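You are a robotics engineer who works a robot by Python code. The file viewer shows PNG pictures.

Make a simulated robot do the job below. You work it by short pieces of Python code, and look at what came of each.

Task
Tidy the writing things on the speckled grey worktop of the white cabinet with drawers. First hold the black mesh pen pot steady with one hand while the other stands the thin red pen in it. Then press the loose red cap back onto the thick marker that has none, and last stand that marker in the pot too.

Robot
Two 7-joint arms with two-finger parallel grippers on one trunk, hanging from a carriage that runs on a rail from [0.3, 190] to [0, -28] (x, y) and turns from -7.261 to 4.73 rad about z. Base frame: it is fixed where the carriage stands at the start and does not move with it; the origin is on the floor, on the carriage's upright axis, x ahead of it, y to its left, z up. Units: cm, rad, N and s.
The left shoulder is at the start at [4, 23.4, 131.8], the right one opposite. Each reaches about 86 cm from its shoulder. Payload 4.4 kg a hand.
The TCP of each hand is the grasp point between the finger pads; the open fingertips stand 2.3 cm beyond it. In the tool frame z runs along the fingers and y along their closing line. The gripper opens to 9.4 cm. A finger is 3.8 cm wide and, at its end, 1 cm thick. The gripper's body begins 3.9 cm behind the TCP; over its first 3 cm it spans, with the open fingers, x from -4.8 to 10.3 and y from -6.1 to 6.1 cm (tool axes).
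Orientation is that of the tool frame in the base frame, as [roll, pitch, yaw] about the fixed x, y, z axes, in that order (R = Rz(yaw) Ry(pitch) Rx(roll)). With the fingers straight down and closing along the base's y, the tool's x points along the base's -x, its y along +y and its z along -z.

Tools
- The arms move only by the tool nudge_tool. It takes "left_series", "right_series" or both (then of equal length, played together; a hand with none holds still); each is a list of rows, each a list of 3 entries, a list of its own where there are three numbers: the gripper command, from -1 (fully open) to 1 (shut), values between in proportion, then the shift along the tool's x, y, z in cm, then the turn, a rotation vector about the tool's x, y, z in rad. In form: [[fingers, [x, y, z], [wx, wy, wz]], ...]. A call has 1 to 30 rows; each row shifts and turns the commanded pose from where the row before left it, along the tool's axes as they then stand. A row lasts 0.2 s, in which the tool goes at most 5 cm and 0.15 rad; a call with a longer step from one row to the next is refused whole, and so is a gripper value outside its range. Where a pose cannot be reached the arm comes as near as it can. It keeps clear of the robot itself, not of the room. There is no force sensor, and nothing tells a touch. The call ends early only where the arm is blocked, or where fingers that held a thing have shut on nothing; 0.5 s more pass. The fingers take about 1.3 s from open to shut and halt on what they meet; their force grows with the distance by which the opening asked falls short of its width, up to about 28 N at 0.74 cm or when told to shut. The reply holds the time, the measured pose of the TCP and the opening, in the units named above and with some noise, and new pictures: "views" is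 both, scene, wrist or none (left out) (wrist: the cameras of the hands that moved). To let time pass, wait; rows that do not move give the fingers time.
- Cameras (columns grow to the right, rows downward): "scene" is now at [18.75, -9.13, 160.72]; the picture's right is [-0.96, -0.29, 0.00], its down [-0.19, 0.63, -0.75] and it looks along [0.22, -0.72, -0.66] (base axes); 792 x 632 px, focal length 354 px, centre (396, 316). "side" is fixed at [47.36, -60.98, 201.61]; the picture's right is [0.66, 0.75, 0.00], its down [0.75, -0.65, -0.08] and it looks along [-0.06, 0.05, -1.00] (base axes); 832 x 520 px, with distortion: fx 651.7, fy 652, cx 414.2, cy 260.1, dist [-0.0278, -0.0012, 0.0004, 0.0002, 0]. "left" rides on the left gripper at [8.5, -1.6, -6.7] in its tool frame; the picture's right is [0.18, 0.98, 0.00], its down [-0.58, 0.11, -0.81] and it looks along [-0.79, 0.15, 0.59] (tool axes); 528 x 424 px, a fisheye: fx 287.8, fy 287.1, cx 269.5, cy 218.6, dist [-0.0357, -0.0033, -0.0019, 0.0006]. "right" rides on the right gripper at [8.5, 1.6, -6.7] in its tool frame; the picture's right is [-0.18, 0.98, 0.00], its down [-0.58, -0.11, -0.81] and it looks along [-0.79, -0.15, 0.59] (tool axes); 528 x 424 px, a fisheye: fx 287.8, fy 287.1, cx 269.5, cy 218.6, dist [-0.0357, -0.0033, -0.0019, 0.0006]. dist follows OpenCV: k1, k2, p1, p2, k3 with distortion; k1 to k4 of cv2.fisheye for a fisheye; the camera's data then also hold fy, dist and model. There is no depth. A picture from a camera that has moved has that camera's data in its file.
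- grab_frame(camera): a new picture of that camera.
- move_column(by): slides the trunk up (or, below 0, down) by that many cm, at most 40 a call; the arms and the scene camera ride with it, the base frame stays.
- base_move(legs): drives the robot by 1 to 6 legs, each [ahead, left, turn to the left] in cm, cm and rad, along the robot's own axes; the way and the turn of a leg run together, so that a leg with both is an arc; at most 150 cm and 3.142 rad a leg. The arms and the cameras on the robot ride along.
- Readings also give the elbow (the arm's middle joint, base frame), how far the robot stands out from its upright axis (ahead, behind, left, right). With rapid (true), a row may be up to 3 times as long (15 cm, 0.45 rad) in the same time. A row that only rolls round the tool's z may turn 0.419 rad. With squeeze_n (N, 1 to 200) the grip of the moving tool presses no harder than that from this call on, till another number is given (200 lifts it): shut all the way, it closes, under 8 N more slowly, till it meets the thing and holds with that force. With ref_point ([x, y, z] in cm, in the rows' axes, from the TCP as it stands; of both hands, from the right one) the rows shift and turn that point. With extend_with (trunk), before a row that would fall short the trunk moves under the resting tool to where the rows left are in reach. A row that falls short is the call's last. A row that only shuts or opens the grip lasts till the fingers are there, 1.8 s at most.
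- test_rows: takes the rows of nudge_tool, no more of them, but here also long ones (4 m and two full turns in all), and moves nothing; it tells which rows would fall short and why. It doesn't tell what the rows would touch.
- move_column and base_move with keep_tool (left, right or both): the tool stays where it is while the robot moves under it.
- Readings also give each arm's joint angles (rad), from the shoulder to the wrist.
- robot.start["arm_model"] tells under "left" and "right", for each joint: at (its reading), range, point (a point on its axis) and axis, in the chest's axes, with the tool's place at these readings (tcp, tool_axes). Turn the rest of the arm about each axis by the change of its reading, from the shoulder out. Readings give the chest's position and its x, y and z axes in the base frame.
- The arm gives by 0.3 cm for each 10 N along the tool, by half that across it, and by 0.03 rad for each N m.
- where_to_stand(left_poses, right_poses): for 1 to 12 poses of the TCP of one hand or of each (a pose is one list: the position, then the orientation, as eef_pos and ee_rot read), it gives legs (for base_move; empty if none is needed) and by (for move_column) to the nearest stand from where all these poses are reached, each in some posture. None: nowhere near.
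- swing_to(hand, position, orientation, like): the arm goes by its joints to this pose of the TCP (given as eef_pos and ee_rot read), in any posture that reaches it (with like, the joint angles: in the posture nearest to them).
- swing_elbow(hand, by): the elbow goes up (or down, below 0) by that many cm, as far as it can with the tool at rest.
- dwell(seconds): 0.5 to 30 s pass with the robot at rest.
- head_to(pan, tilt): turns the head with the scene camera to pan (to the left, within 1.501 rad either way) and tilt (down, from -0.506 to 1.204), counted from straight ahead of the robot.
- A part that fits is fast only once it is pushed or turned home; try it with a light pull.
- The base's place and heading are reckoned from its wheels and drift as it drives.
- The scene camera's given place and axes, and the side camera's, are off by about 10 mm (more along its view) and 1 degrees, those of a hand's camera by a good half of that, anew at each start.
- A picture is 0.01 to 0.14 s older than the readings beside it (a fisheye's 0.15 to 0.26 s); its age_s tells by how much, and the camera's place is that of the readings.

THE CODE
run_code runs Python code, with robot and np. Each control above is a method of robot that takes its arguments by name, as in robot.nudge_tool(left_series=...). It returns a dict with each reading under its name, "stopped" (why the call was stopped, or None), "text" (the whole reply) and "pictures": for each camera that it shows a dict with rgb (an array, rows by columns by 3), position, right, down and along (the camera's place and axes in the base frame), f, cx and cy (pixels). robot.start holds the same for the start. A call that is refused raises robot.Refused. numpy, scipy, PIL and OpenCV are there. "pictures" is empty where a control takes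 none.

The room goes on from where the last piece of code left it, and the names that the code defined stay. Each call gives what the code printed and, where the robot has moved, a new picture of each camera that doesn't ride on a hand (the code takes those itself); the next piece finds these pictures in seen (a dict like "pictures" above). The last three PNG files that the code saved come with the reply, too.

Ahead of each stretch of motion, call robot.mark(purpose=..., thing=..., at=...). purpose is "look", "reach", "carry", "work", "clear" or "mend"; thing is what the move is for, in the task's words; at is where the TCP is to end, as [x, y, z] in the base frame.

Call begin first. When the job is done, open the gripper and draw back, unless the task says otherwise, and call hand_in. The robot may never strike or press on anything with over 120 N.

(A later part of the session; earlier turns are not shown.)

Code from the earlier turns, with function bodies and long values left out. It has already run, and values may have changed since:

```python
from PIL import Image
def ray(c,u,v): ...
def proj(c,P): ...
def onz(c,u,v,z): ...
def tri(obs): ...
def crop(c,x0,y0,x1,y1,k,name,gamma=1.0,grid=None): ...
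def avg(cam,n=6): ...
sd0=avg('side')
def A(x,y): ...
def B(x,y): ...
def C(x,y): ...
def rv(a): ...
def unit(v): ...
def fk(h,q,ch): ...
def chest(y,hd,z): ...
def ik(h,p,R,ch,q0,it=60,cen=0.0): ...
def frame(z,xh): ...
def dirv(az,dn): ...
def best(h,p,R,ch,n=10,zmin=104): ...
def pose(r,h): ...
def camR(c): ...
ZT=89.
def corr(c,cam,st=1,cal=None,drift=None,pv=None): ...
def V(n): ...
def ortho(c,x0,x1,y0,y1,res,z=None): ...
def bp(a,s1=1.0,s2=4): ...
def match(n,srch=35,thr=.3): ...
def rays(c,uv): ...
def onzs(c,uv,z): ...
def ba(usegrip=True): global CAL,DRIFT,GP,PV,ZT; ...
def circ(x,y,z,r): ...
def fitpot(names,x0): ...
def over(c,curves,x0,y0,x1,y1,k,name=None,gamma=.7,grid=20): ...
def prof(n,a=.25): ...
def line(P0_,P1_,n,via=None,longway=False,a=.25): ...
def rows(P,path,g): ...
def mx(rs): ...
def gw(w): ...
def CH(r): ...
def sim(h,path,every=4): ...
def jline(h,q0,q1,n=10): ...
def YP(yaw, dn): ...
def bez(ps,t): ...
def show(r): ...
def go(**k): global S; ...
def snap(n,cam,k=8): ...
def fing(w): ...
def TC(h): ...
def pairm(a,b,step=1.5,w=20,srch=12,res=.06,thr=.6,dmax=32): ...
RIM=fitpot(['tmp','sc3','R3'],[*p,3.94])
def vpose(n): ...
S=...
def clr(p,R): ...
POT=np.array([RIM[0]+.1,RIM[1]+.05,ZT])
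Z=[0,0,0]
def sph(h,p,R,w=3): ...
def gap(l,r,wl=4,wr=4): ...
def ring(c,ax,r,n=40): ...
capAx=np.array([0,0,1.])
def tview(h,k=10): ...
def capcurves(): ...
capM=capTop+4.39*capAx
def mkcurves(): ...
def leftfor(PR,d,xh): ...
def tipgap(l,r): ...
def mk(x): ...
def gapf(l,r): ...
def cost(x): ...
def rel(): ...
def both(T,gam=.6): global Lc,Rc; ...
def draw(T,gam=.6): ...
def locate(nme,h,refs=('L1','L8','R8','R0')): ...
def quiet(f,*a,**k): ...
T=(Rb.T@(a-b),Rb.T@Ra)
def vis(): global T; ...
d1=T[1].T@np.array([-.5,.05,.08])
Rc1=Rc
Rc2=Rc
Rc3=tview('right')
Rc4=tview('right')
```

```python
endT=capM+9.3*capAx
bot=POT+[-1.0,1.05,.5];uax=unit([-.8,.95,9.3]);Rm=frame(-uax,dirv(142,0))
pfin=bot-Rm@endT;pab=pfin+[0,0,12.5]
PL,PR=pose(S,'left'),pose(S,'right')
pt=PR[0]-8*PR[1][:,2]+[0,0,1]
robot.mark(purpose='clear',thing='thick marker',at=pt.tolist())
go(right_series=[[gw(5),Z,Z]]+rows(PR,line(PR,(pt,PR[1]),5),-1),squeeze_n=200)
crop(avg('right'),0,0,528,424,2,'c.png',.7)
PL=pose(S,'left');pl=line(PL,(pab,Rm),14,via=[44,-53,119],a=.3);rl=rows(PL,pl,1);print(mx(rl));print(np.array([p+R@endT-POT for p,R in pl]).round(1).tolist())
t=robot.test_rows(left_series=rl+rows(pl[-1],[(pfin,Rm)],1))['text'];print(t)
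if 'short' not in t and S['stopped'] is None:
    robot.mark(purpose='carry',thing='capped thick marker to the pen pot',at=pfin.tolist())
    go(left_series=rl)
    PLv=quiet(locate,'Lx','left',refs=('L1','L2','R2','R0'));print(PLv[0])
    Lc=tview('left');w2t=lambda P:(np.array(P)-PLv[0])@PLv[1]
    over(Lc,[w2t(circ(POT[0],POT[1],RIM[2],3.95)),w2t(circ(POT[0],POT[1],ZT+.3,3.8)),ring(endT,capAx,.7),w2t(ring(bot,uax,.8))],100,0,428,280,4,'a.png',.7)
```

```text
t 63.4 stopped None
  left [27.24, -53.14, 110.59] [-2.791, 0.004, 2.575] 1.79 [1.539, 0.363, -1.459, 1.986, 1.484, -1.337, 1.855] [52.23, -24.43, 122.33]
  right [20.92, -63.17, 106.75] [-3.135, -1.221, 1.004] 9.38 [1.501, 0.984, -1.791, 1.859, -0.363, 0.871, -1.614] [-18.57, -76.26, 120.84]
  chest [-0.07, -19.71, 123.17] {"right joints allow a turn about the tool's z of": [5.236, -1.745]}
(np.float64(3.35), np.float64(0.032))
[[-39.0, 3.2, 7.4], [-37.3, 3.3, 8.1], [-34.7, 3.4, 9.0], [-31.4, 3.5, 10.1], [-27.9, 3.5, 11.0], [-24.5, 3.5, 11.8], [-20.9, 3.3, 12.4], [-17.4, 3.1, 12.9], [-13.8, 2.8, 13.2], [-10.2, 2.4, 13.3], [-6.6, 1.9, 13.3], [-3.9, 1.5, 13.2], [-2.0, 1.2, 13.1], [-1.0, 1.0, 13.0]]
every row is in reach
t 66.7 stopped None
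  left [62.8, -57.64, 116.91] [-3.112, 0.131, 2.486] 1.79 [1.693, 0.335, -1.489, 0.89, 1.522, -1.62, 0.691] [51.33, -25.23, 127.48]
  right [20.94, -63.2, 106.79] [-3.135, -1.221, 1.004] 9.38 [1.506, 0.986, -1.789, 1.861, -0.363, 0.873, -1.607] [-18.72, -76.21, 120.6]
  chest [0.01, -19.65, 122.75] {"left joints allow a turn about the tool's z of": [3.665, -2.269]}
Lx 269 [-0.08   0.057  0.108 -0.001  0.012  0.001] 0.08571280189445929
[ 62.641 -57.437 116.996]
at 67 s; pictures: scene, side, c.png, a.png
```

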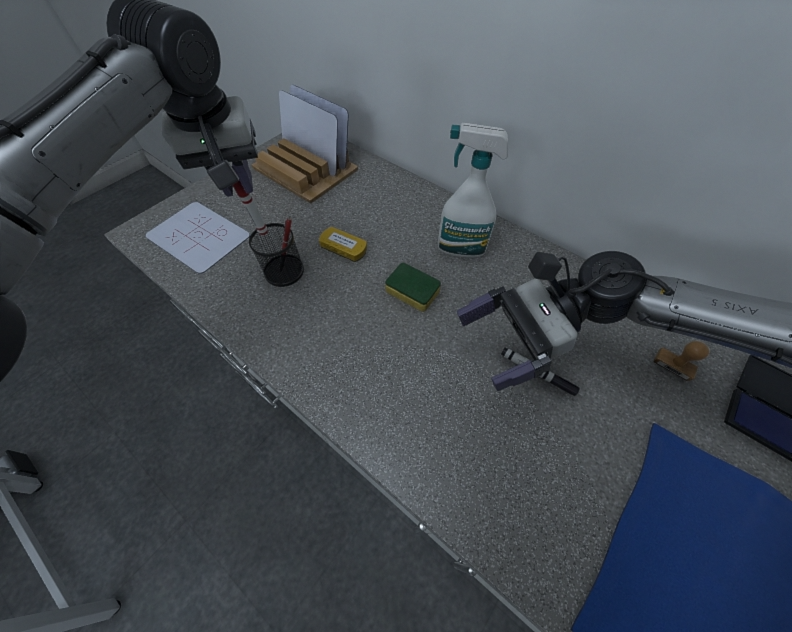

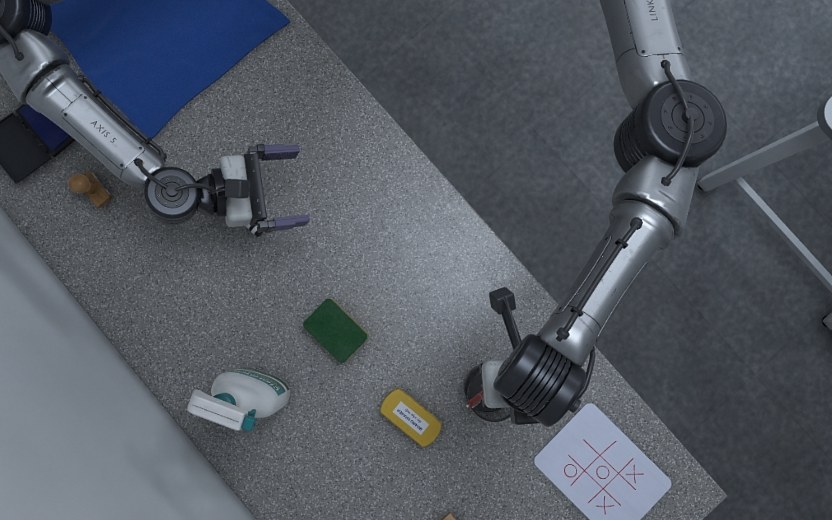

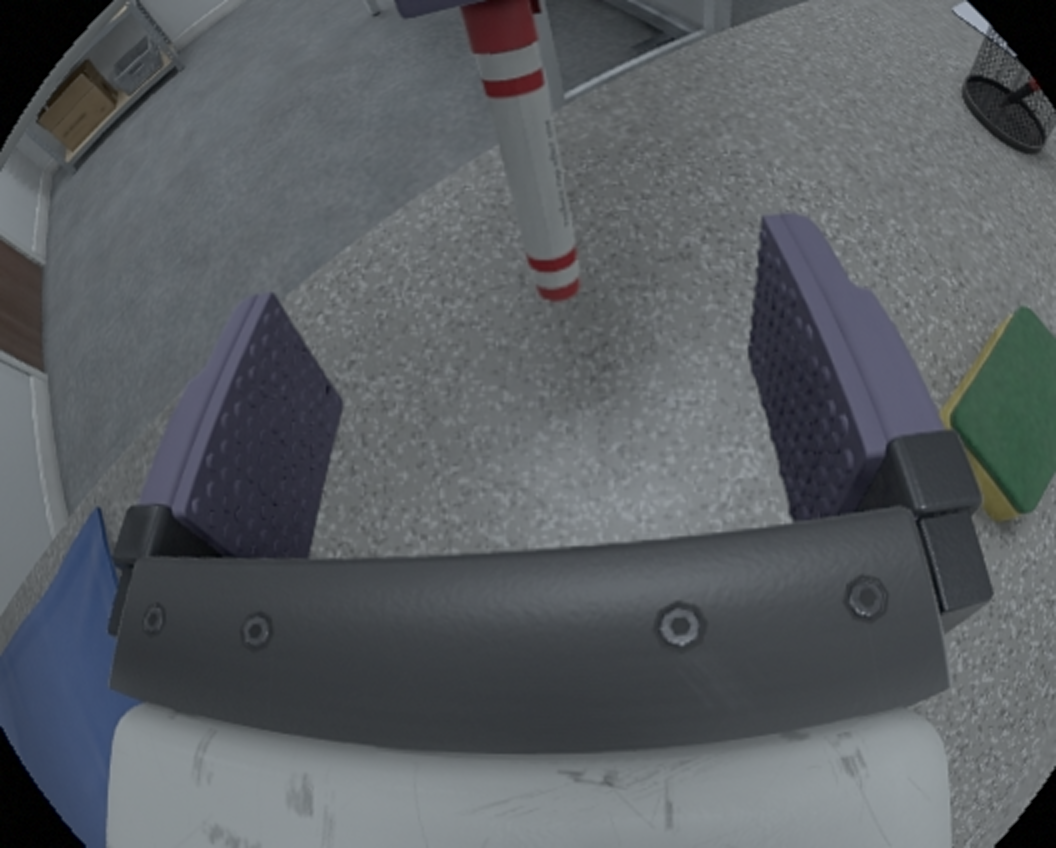

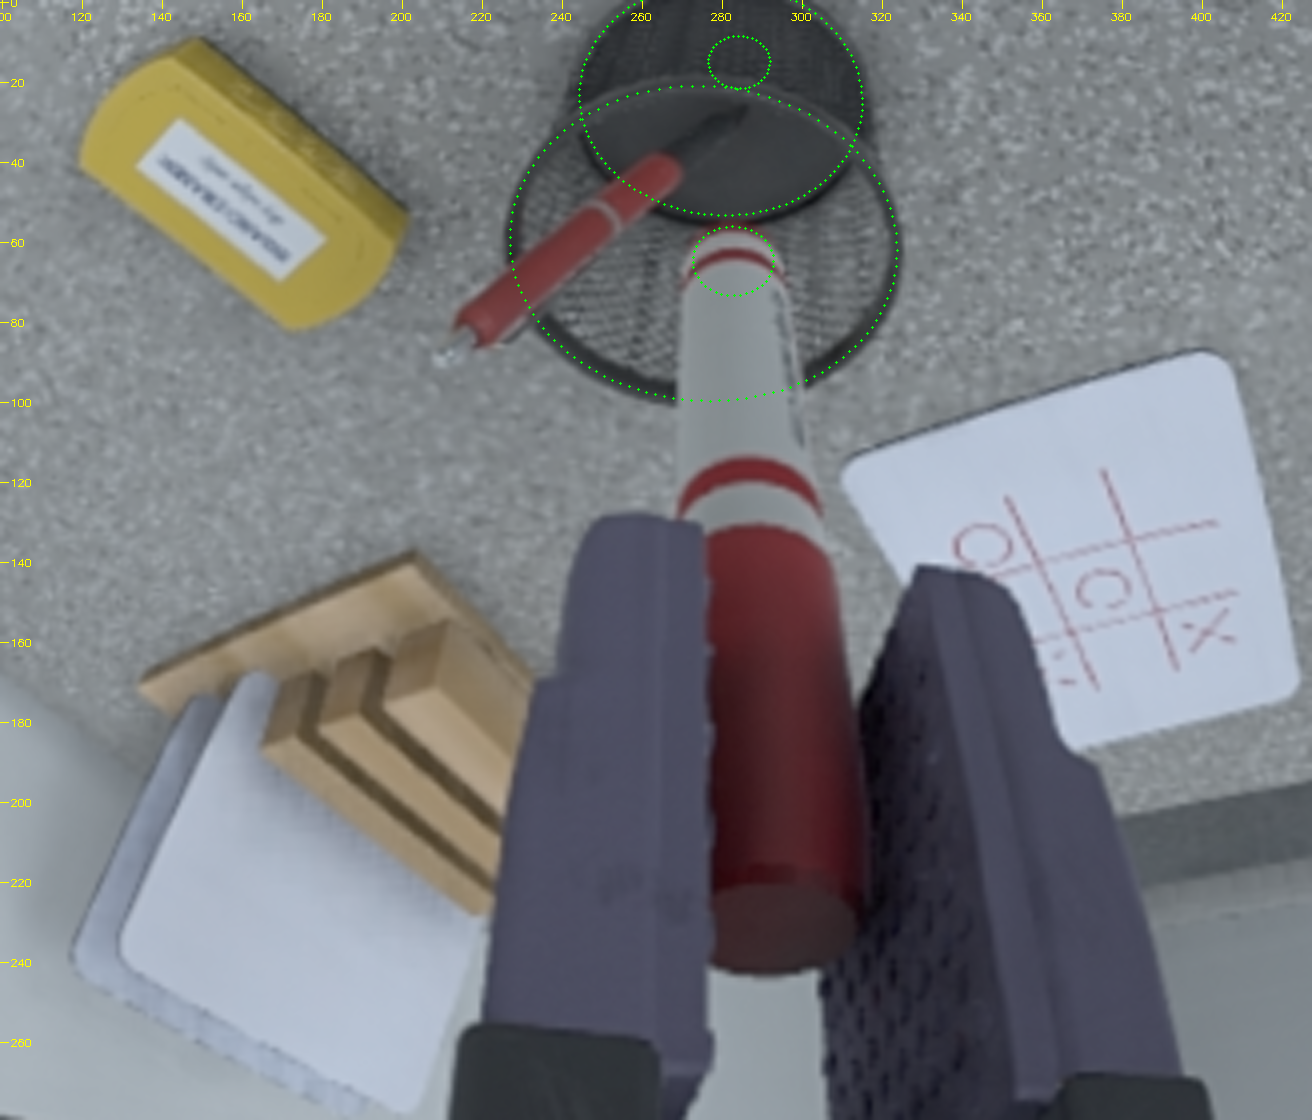

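```python
bot=POT+[-1.0,1.05,.38];pfin=bot-Rm@endT
pl=line(PLv,(pfin,Rm),10,a=.4);rl=rows(PLv,pl,1)
go(left_series=rl)
PLv=quiet(locate,'Lx','left',refs=('L1','L2','R2','R0'));print(PLv[0]+PLv[1]@endT-POT, PLv[0]+PLv[1]@capM-POT)
Lc=tview('left')
over(Lc,capcurves()+[w2t(circ(POT[0],POT[1],RIM[2],3.95)),ring(endT,capAx,.7)],100,0,428,280,4,'a.png',.7)
```

```text
t 68.9 stopped None
  left [62.54, -58.04, 104.55] [-3.119, 0.133, 2.477] 1.79 [1.52, 0.347, -1.534, 0.937, 1.45, -1.445, 0.721] [52.06, -24.98, 121.13]
  right [20.94, -63.2, 106.79] [-3.135, -1.221, 1.004] 9.38 [1.506, 0.986, -1.789, 1.861, -0.363, 0.873, -1.607] [-18.72, -76.21, 120.6]
  chest [0.01, -19.64, 122.75] {"left joints allow a turn about the tool's z of": [3.665, -2.269]}
Lx 272 [-0.117 -0.014  0.469 -0.001 -0.    -0.001] 0.09561463406403448
[-0.925  0.947  0.777] [-1.771  1.845  9.994]
at 69 s; pictures: scene, side, a.png
```

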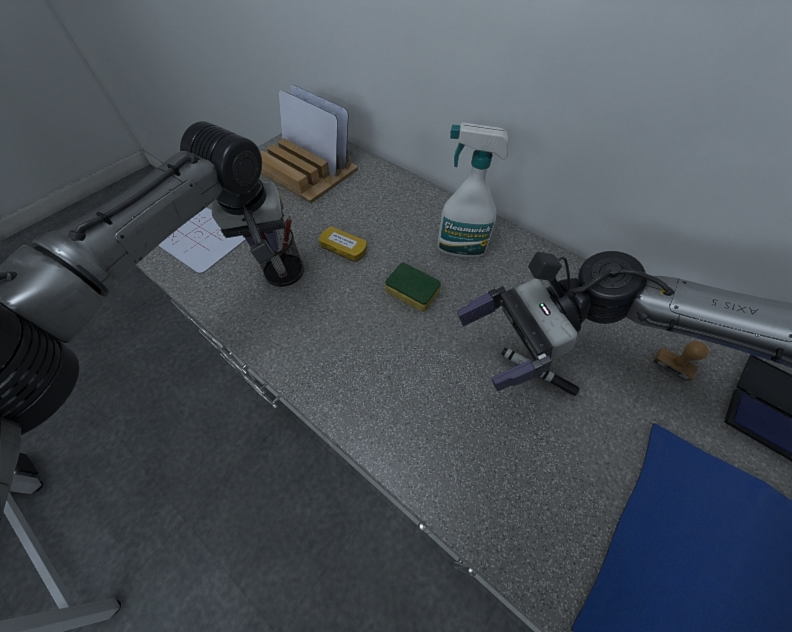

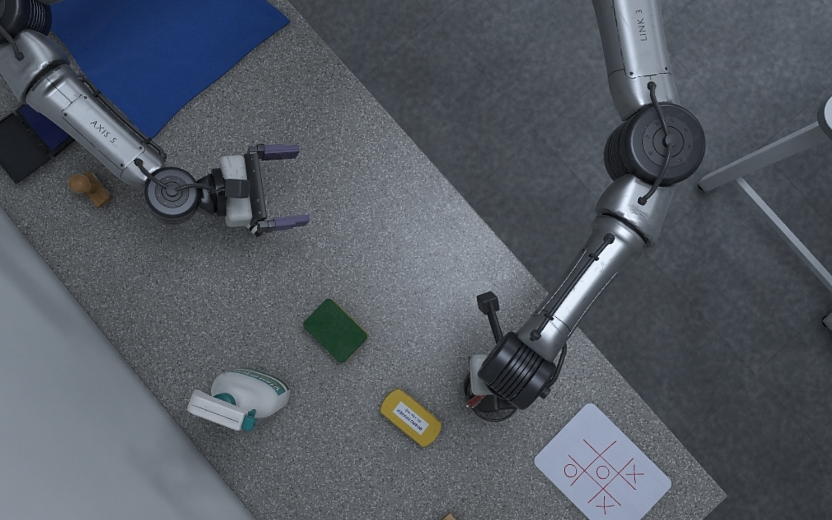

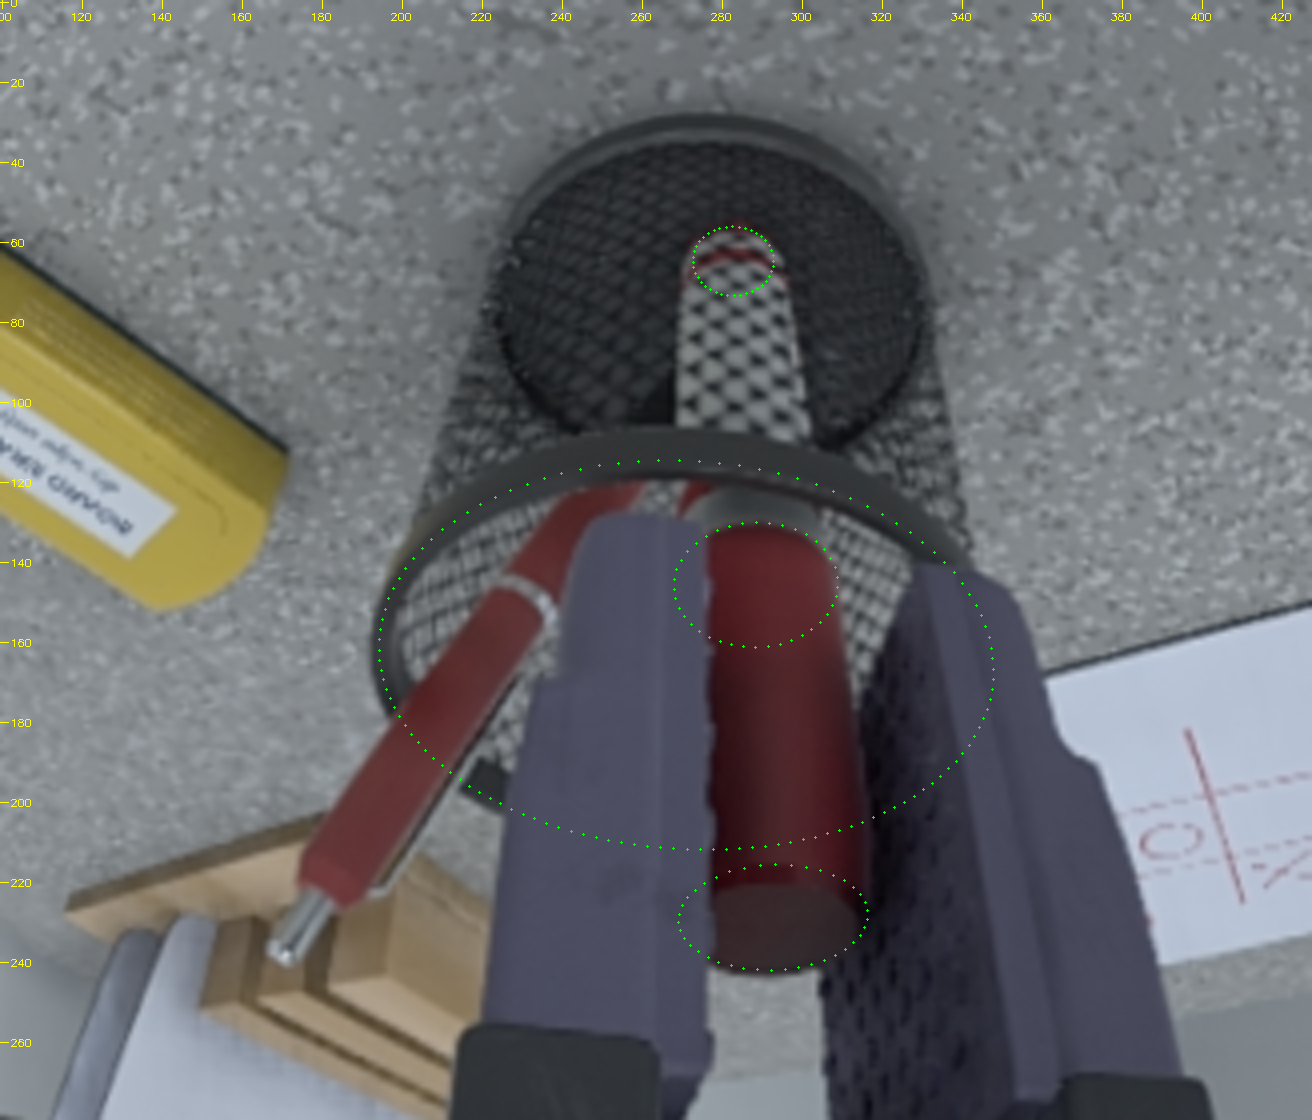

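```python
PL=pose(S,'left');pt=PL[0]+[-4,8,14]
pl=line(PL,(pt,PL[1]),8,via=PL[0]-9*PL[1][:,2])
robot.mark(purpose='clear',thing='capped thick marker',at=pt.tolist())
go(left_series=[[gw(3.4),Z,Z]]+rows(PL,pl,[gw(3.4)]*3+[-1]*5))
sdE=avg('side');scE=avg('scene');LE=avg('left',8);RE=avg('right',8)
crop(LE,0,0,528,424,2,'a.png',.75)
Image.fromarray(np.hstack([crop(scE,235,195,325,295,7,None,.6),crop(sdE,445,340,545,440,7,None,.7)])).save('b.png')
Image.fromarray(np.clip(np.abs(sdE['rgb']-sd0['rgb'])*4,0,255).astype(np.uint8)).save('c.png')
```

```text
t 71.6 stopped None
  left [58.55, -49.82, 118.75] [-3.119, 0.138, 2.479] 9.34 [1.731, 0.593, -1.489, 1.395, 1.574, -1.665, 0.932] [55.22, -16.48, 128.41]
  right [20.94, -63.21, 106.79] [-3.135, -1.221, 1.004] 9.38 [1.506, 0.986, -1.789, 1.862, -0.363, 0.873, -1.607] [-18.72, -76.21, 120.6]
  chest [0.01, -19.65, 122.74] {"left joints allow a turn about the tool's z of": [3.84, -2.094]}
at 72 s; pictures: scene, side, a.png, b.png, c.png
```

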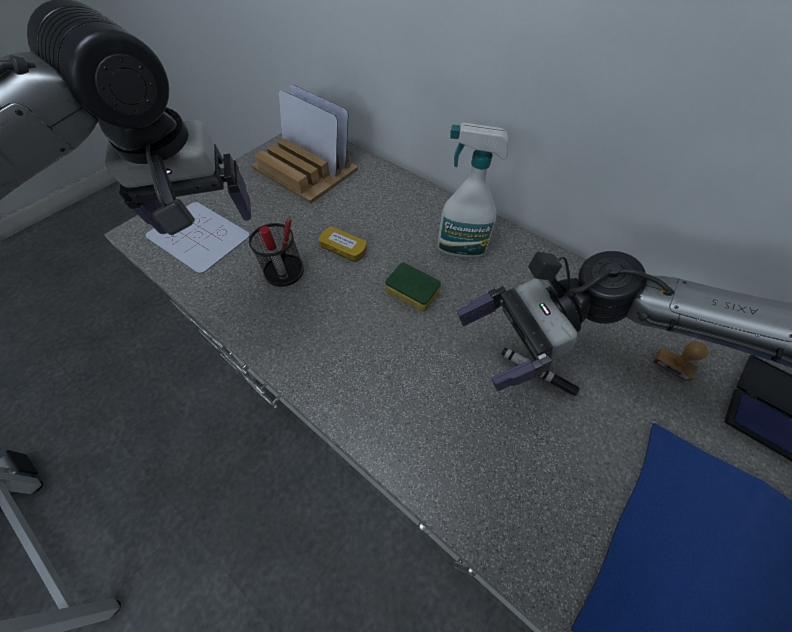

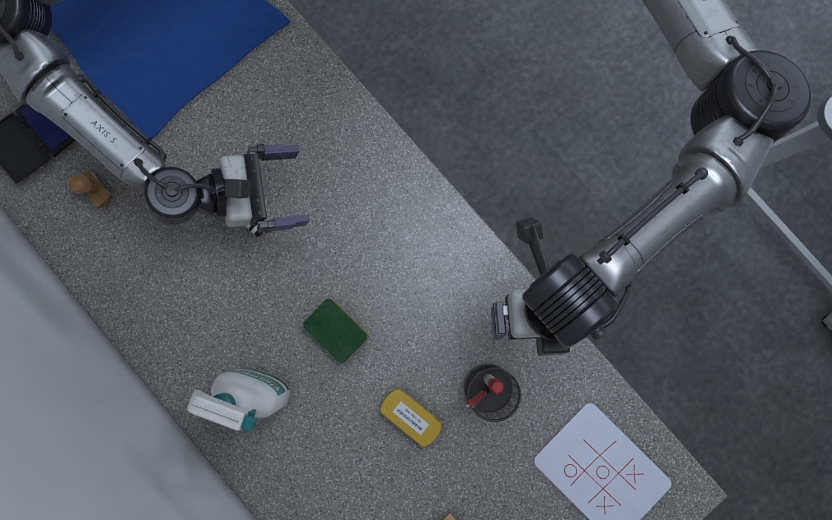

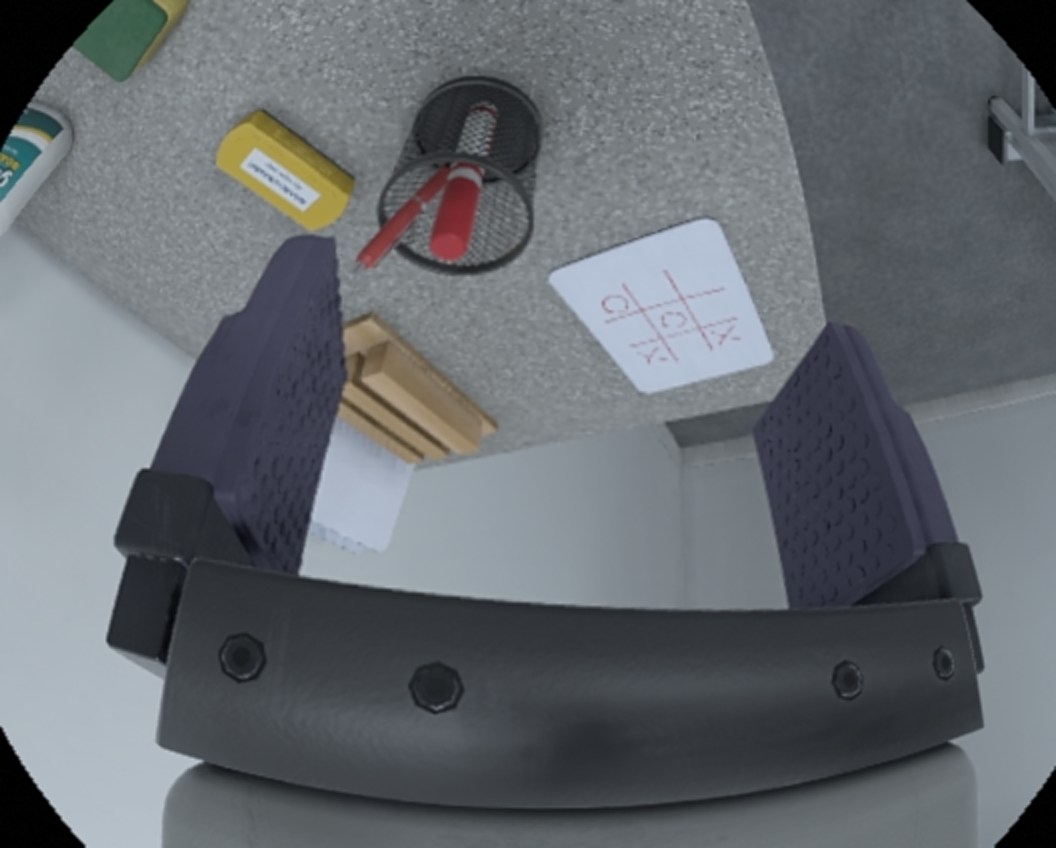

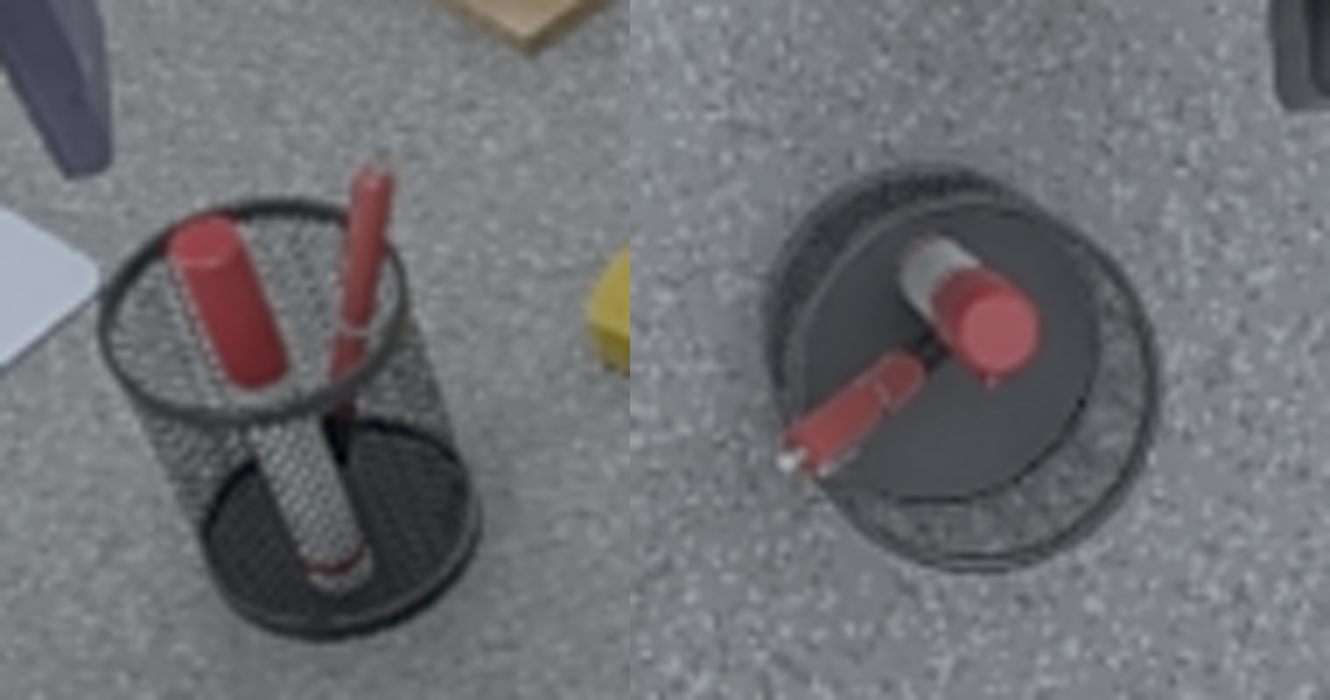

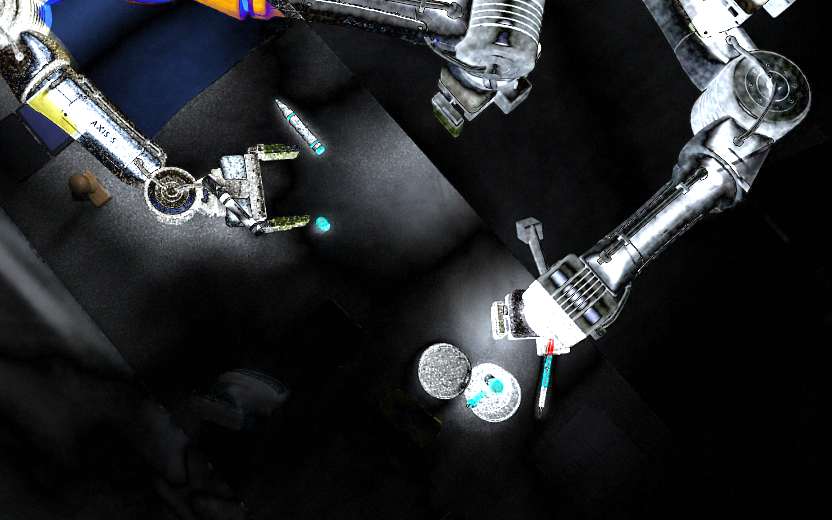

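Request:
hand_in()

```text
Handed in.
```

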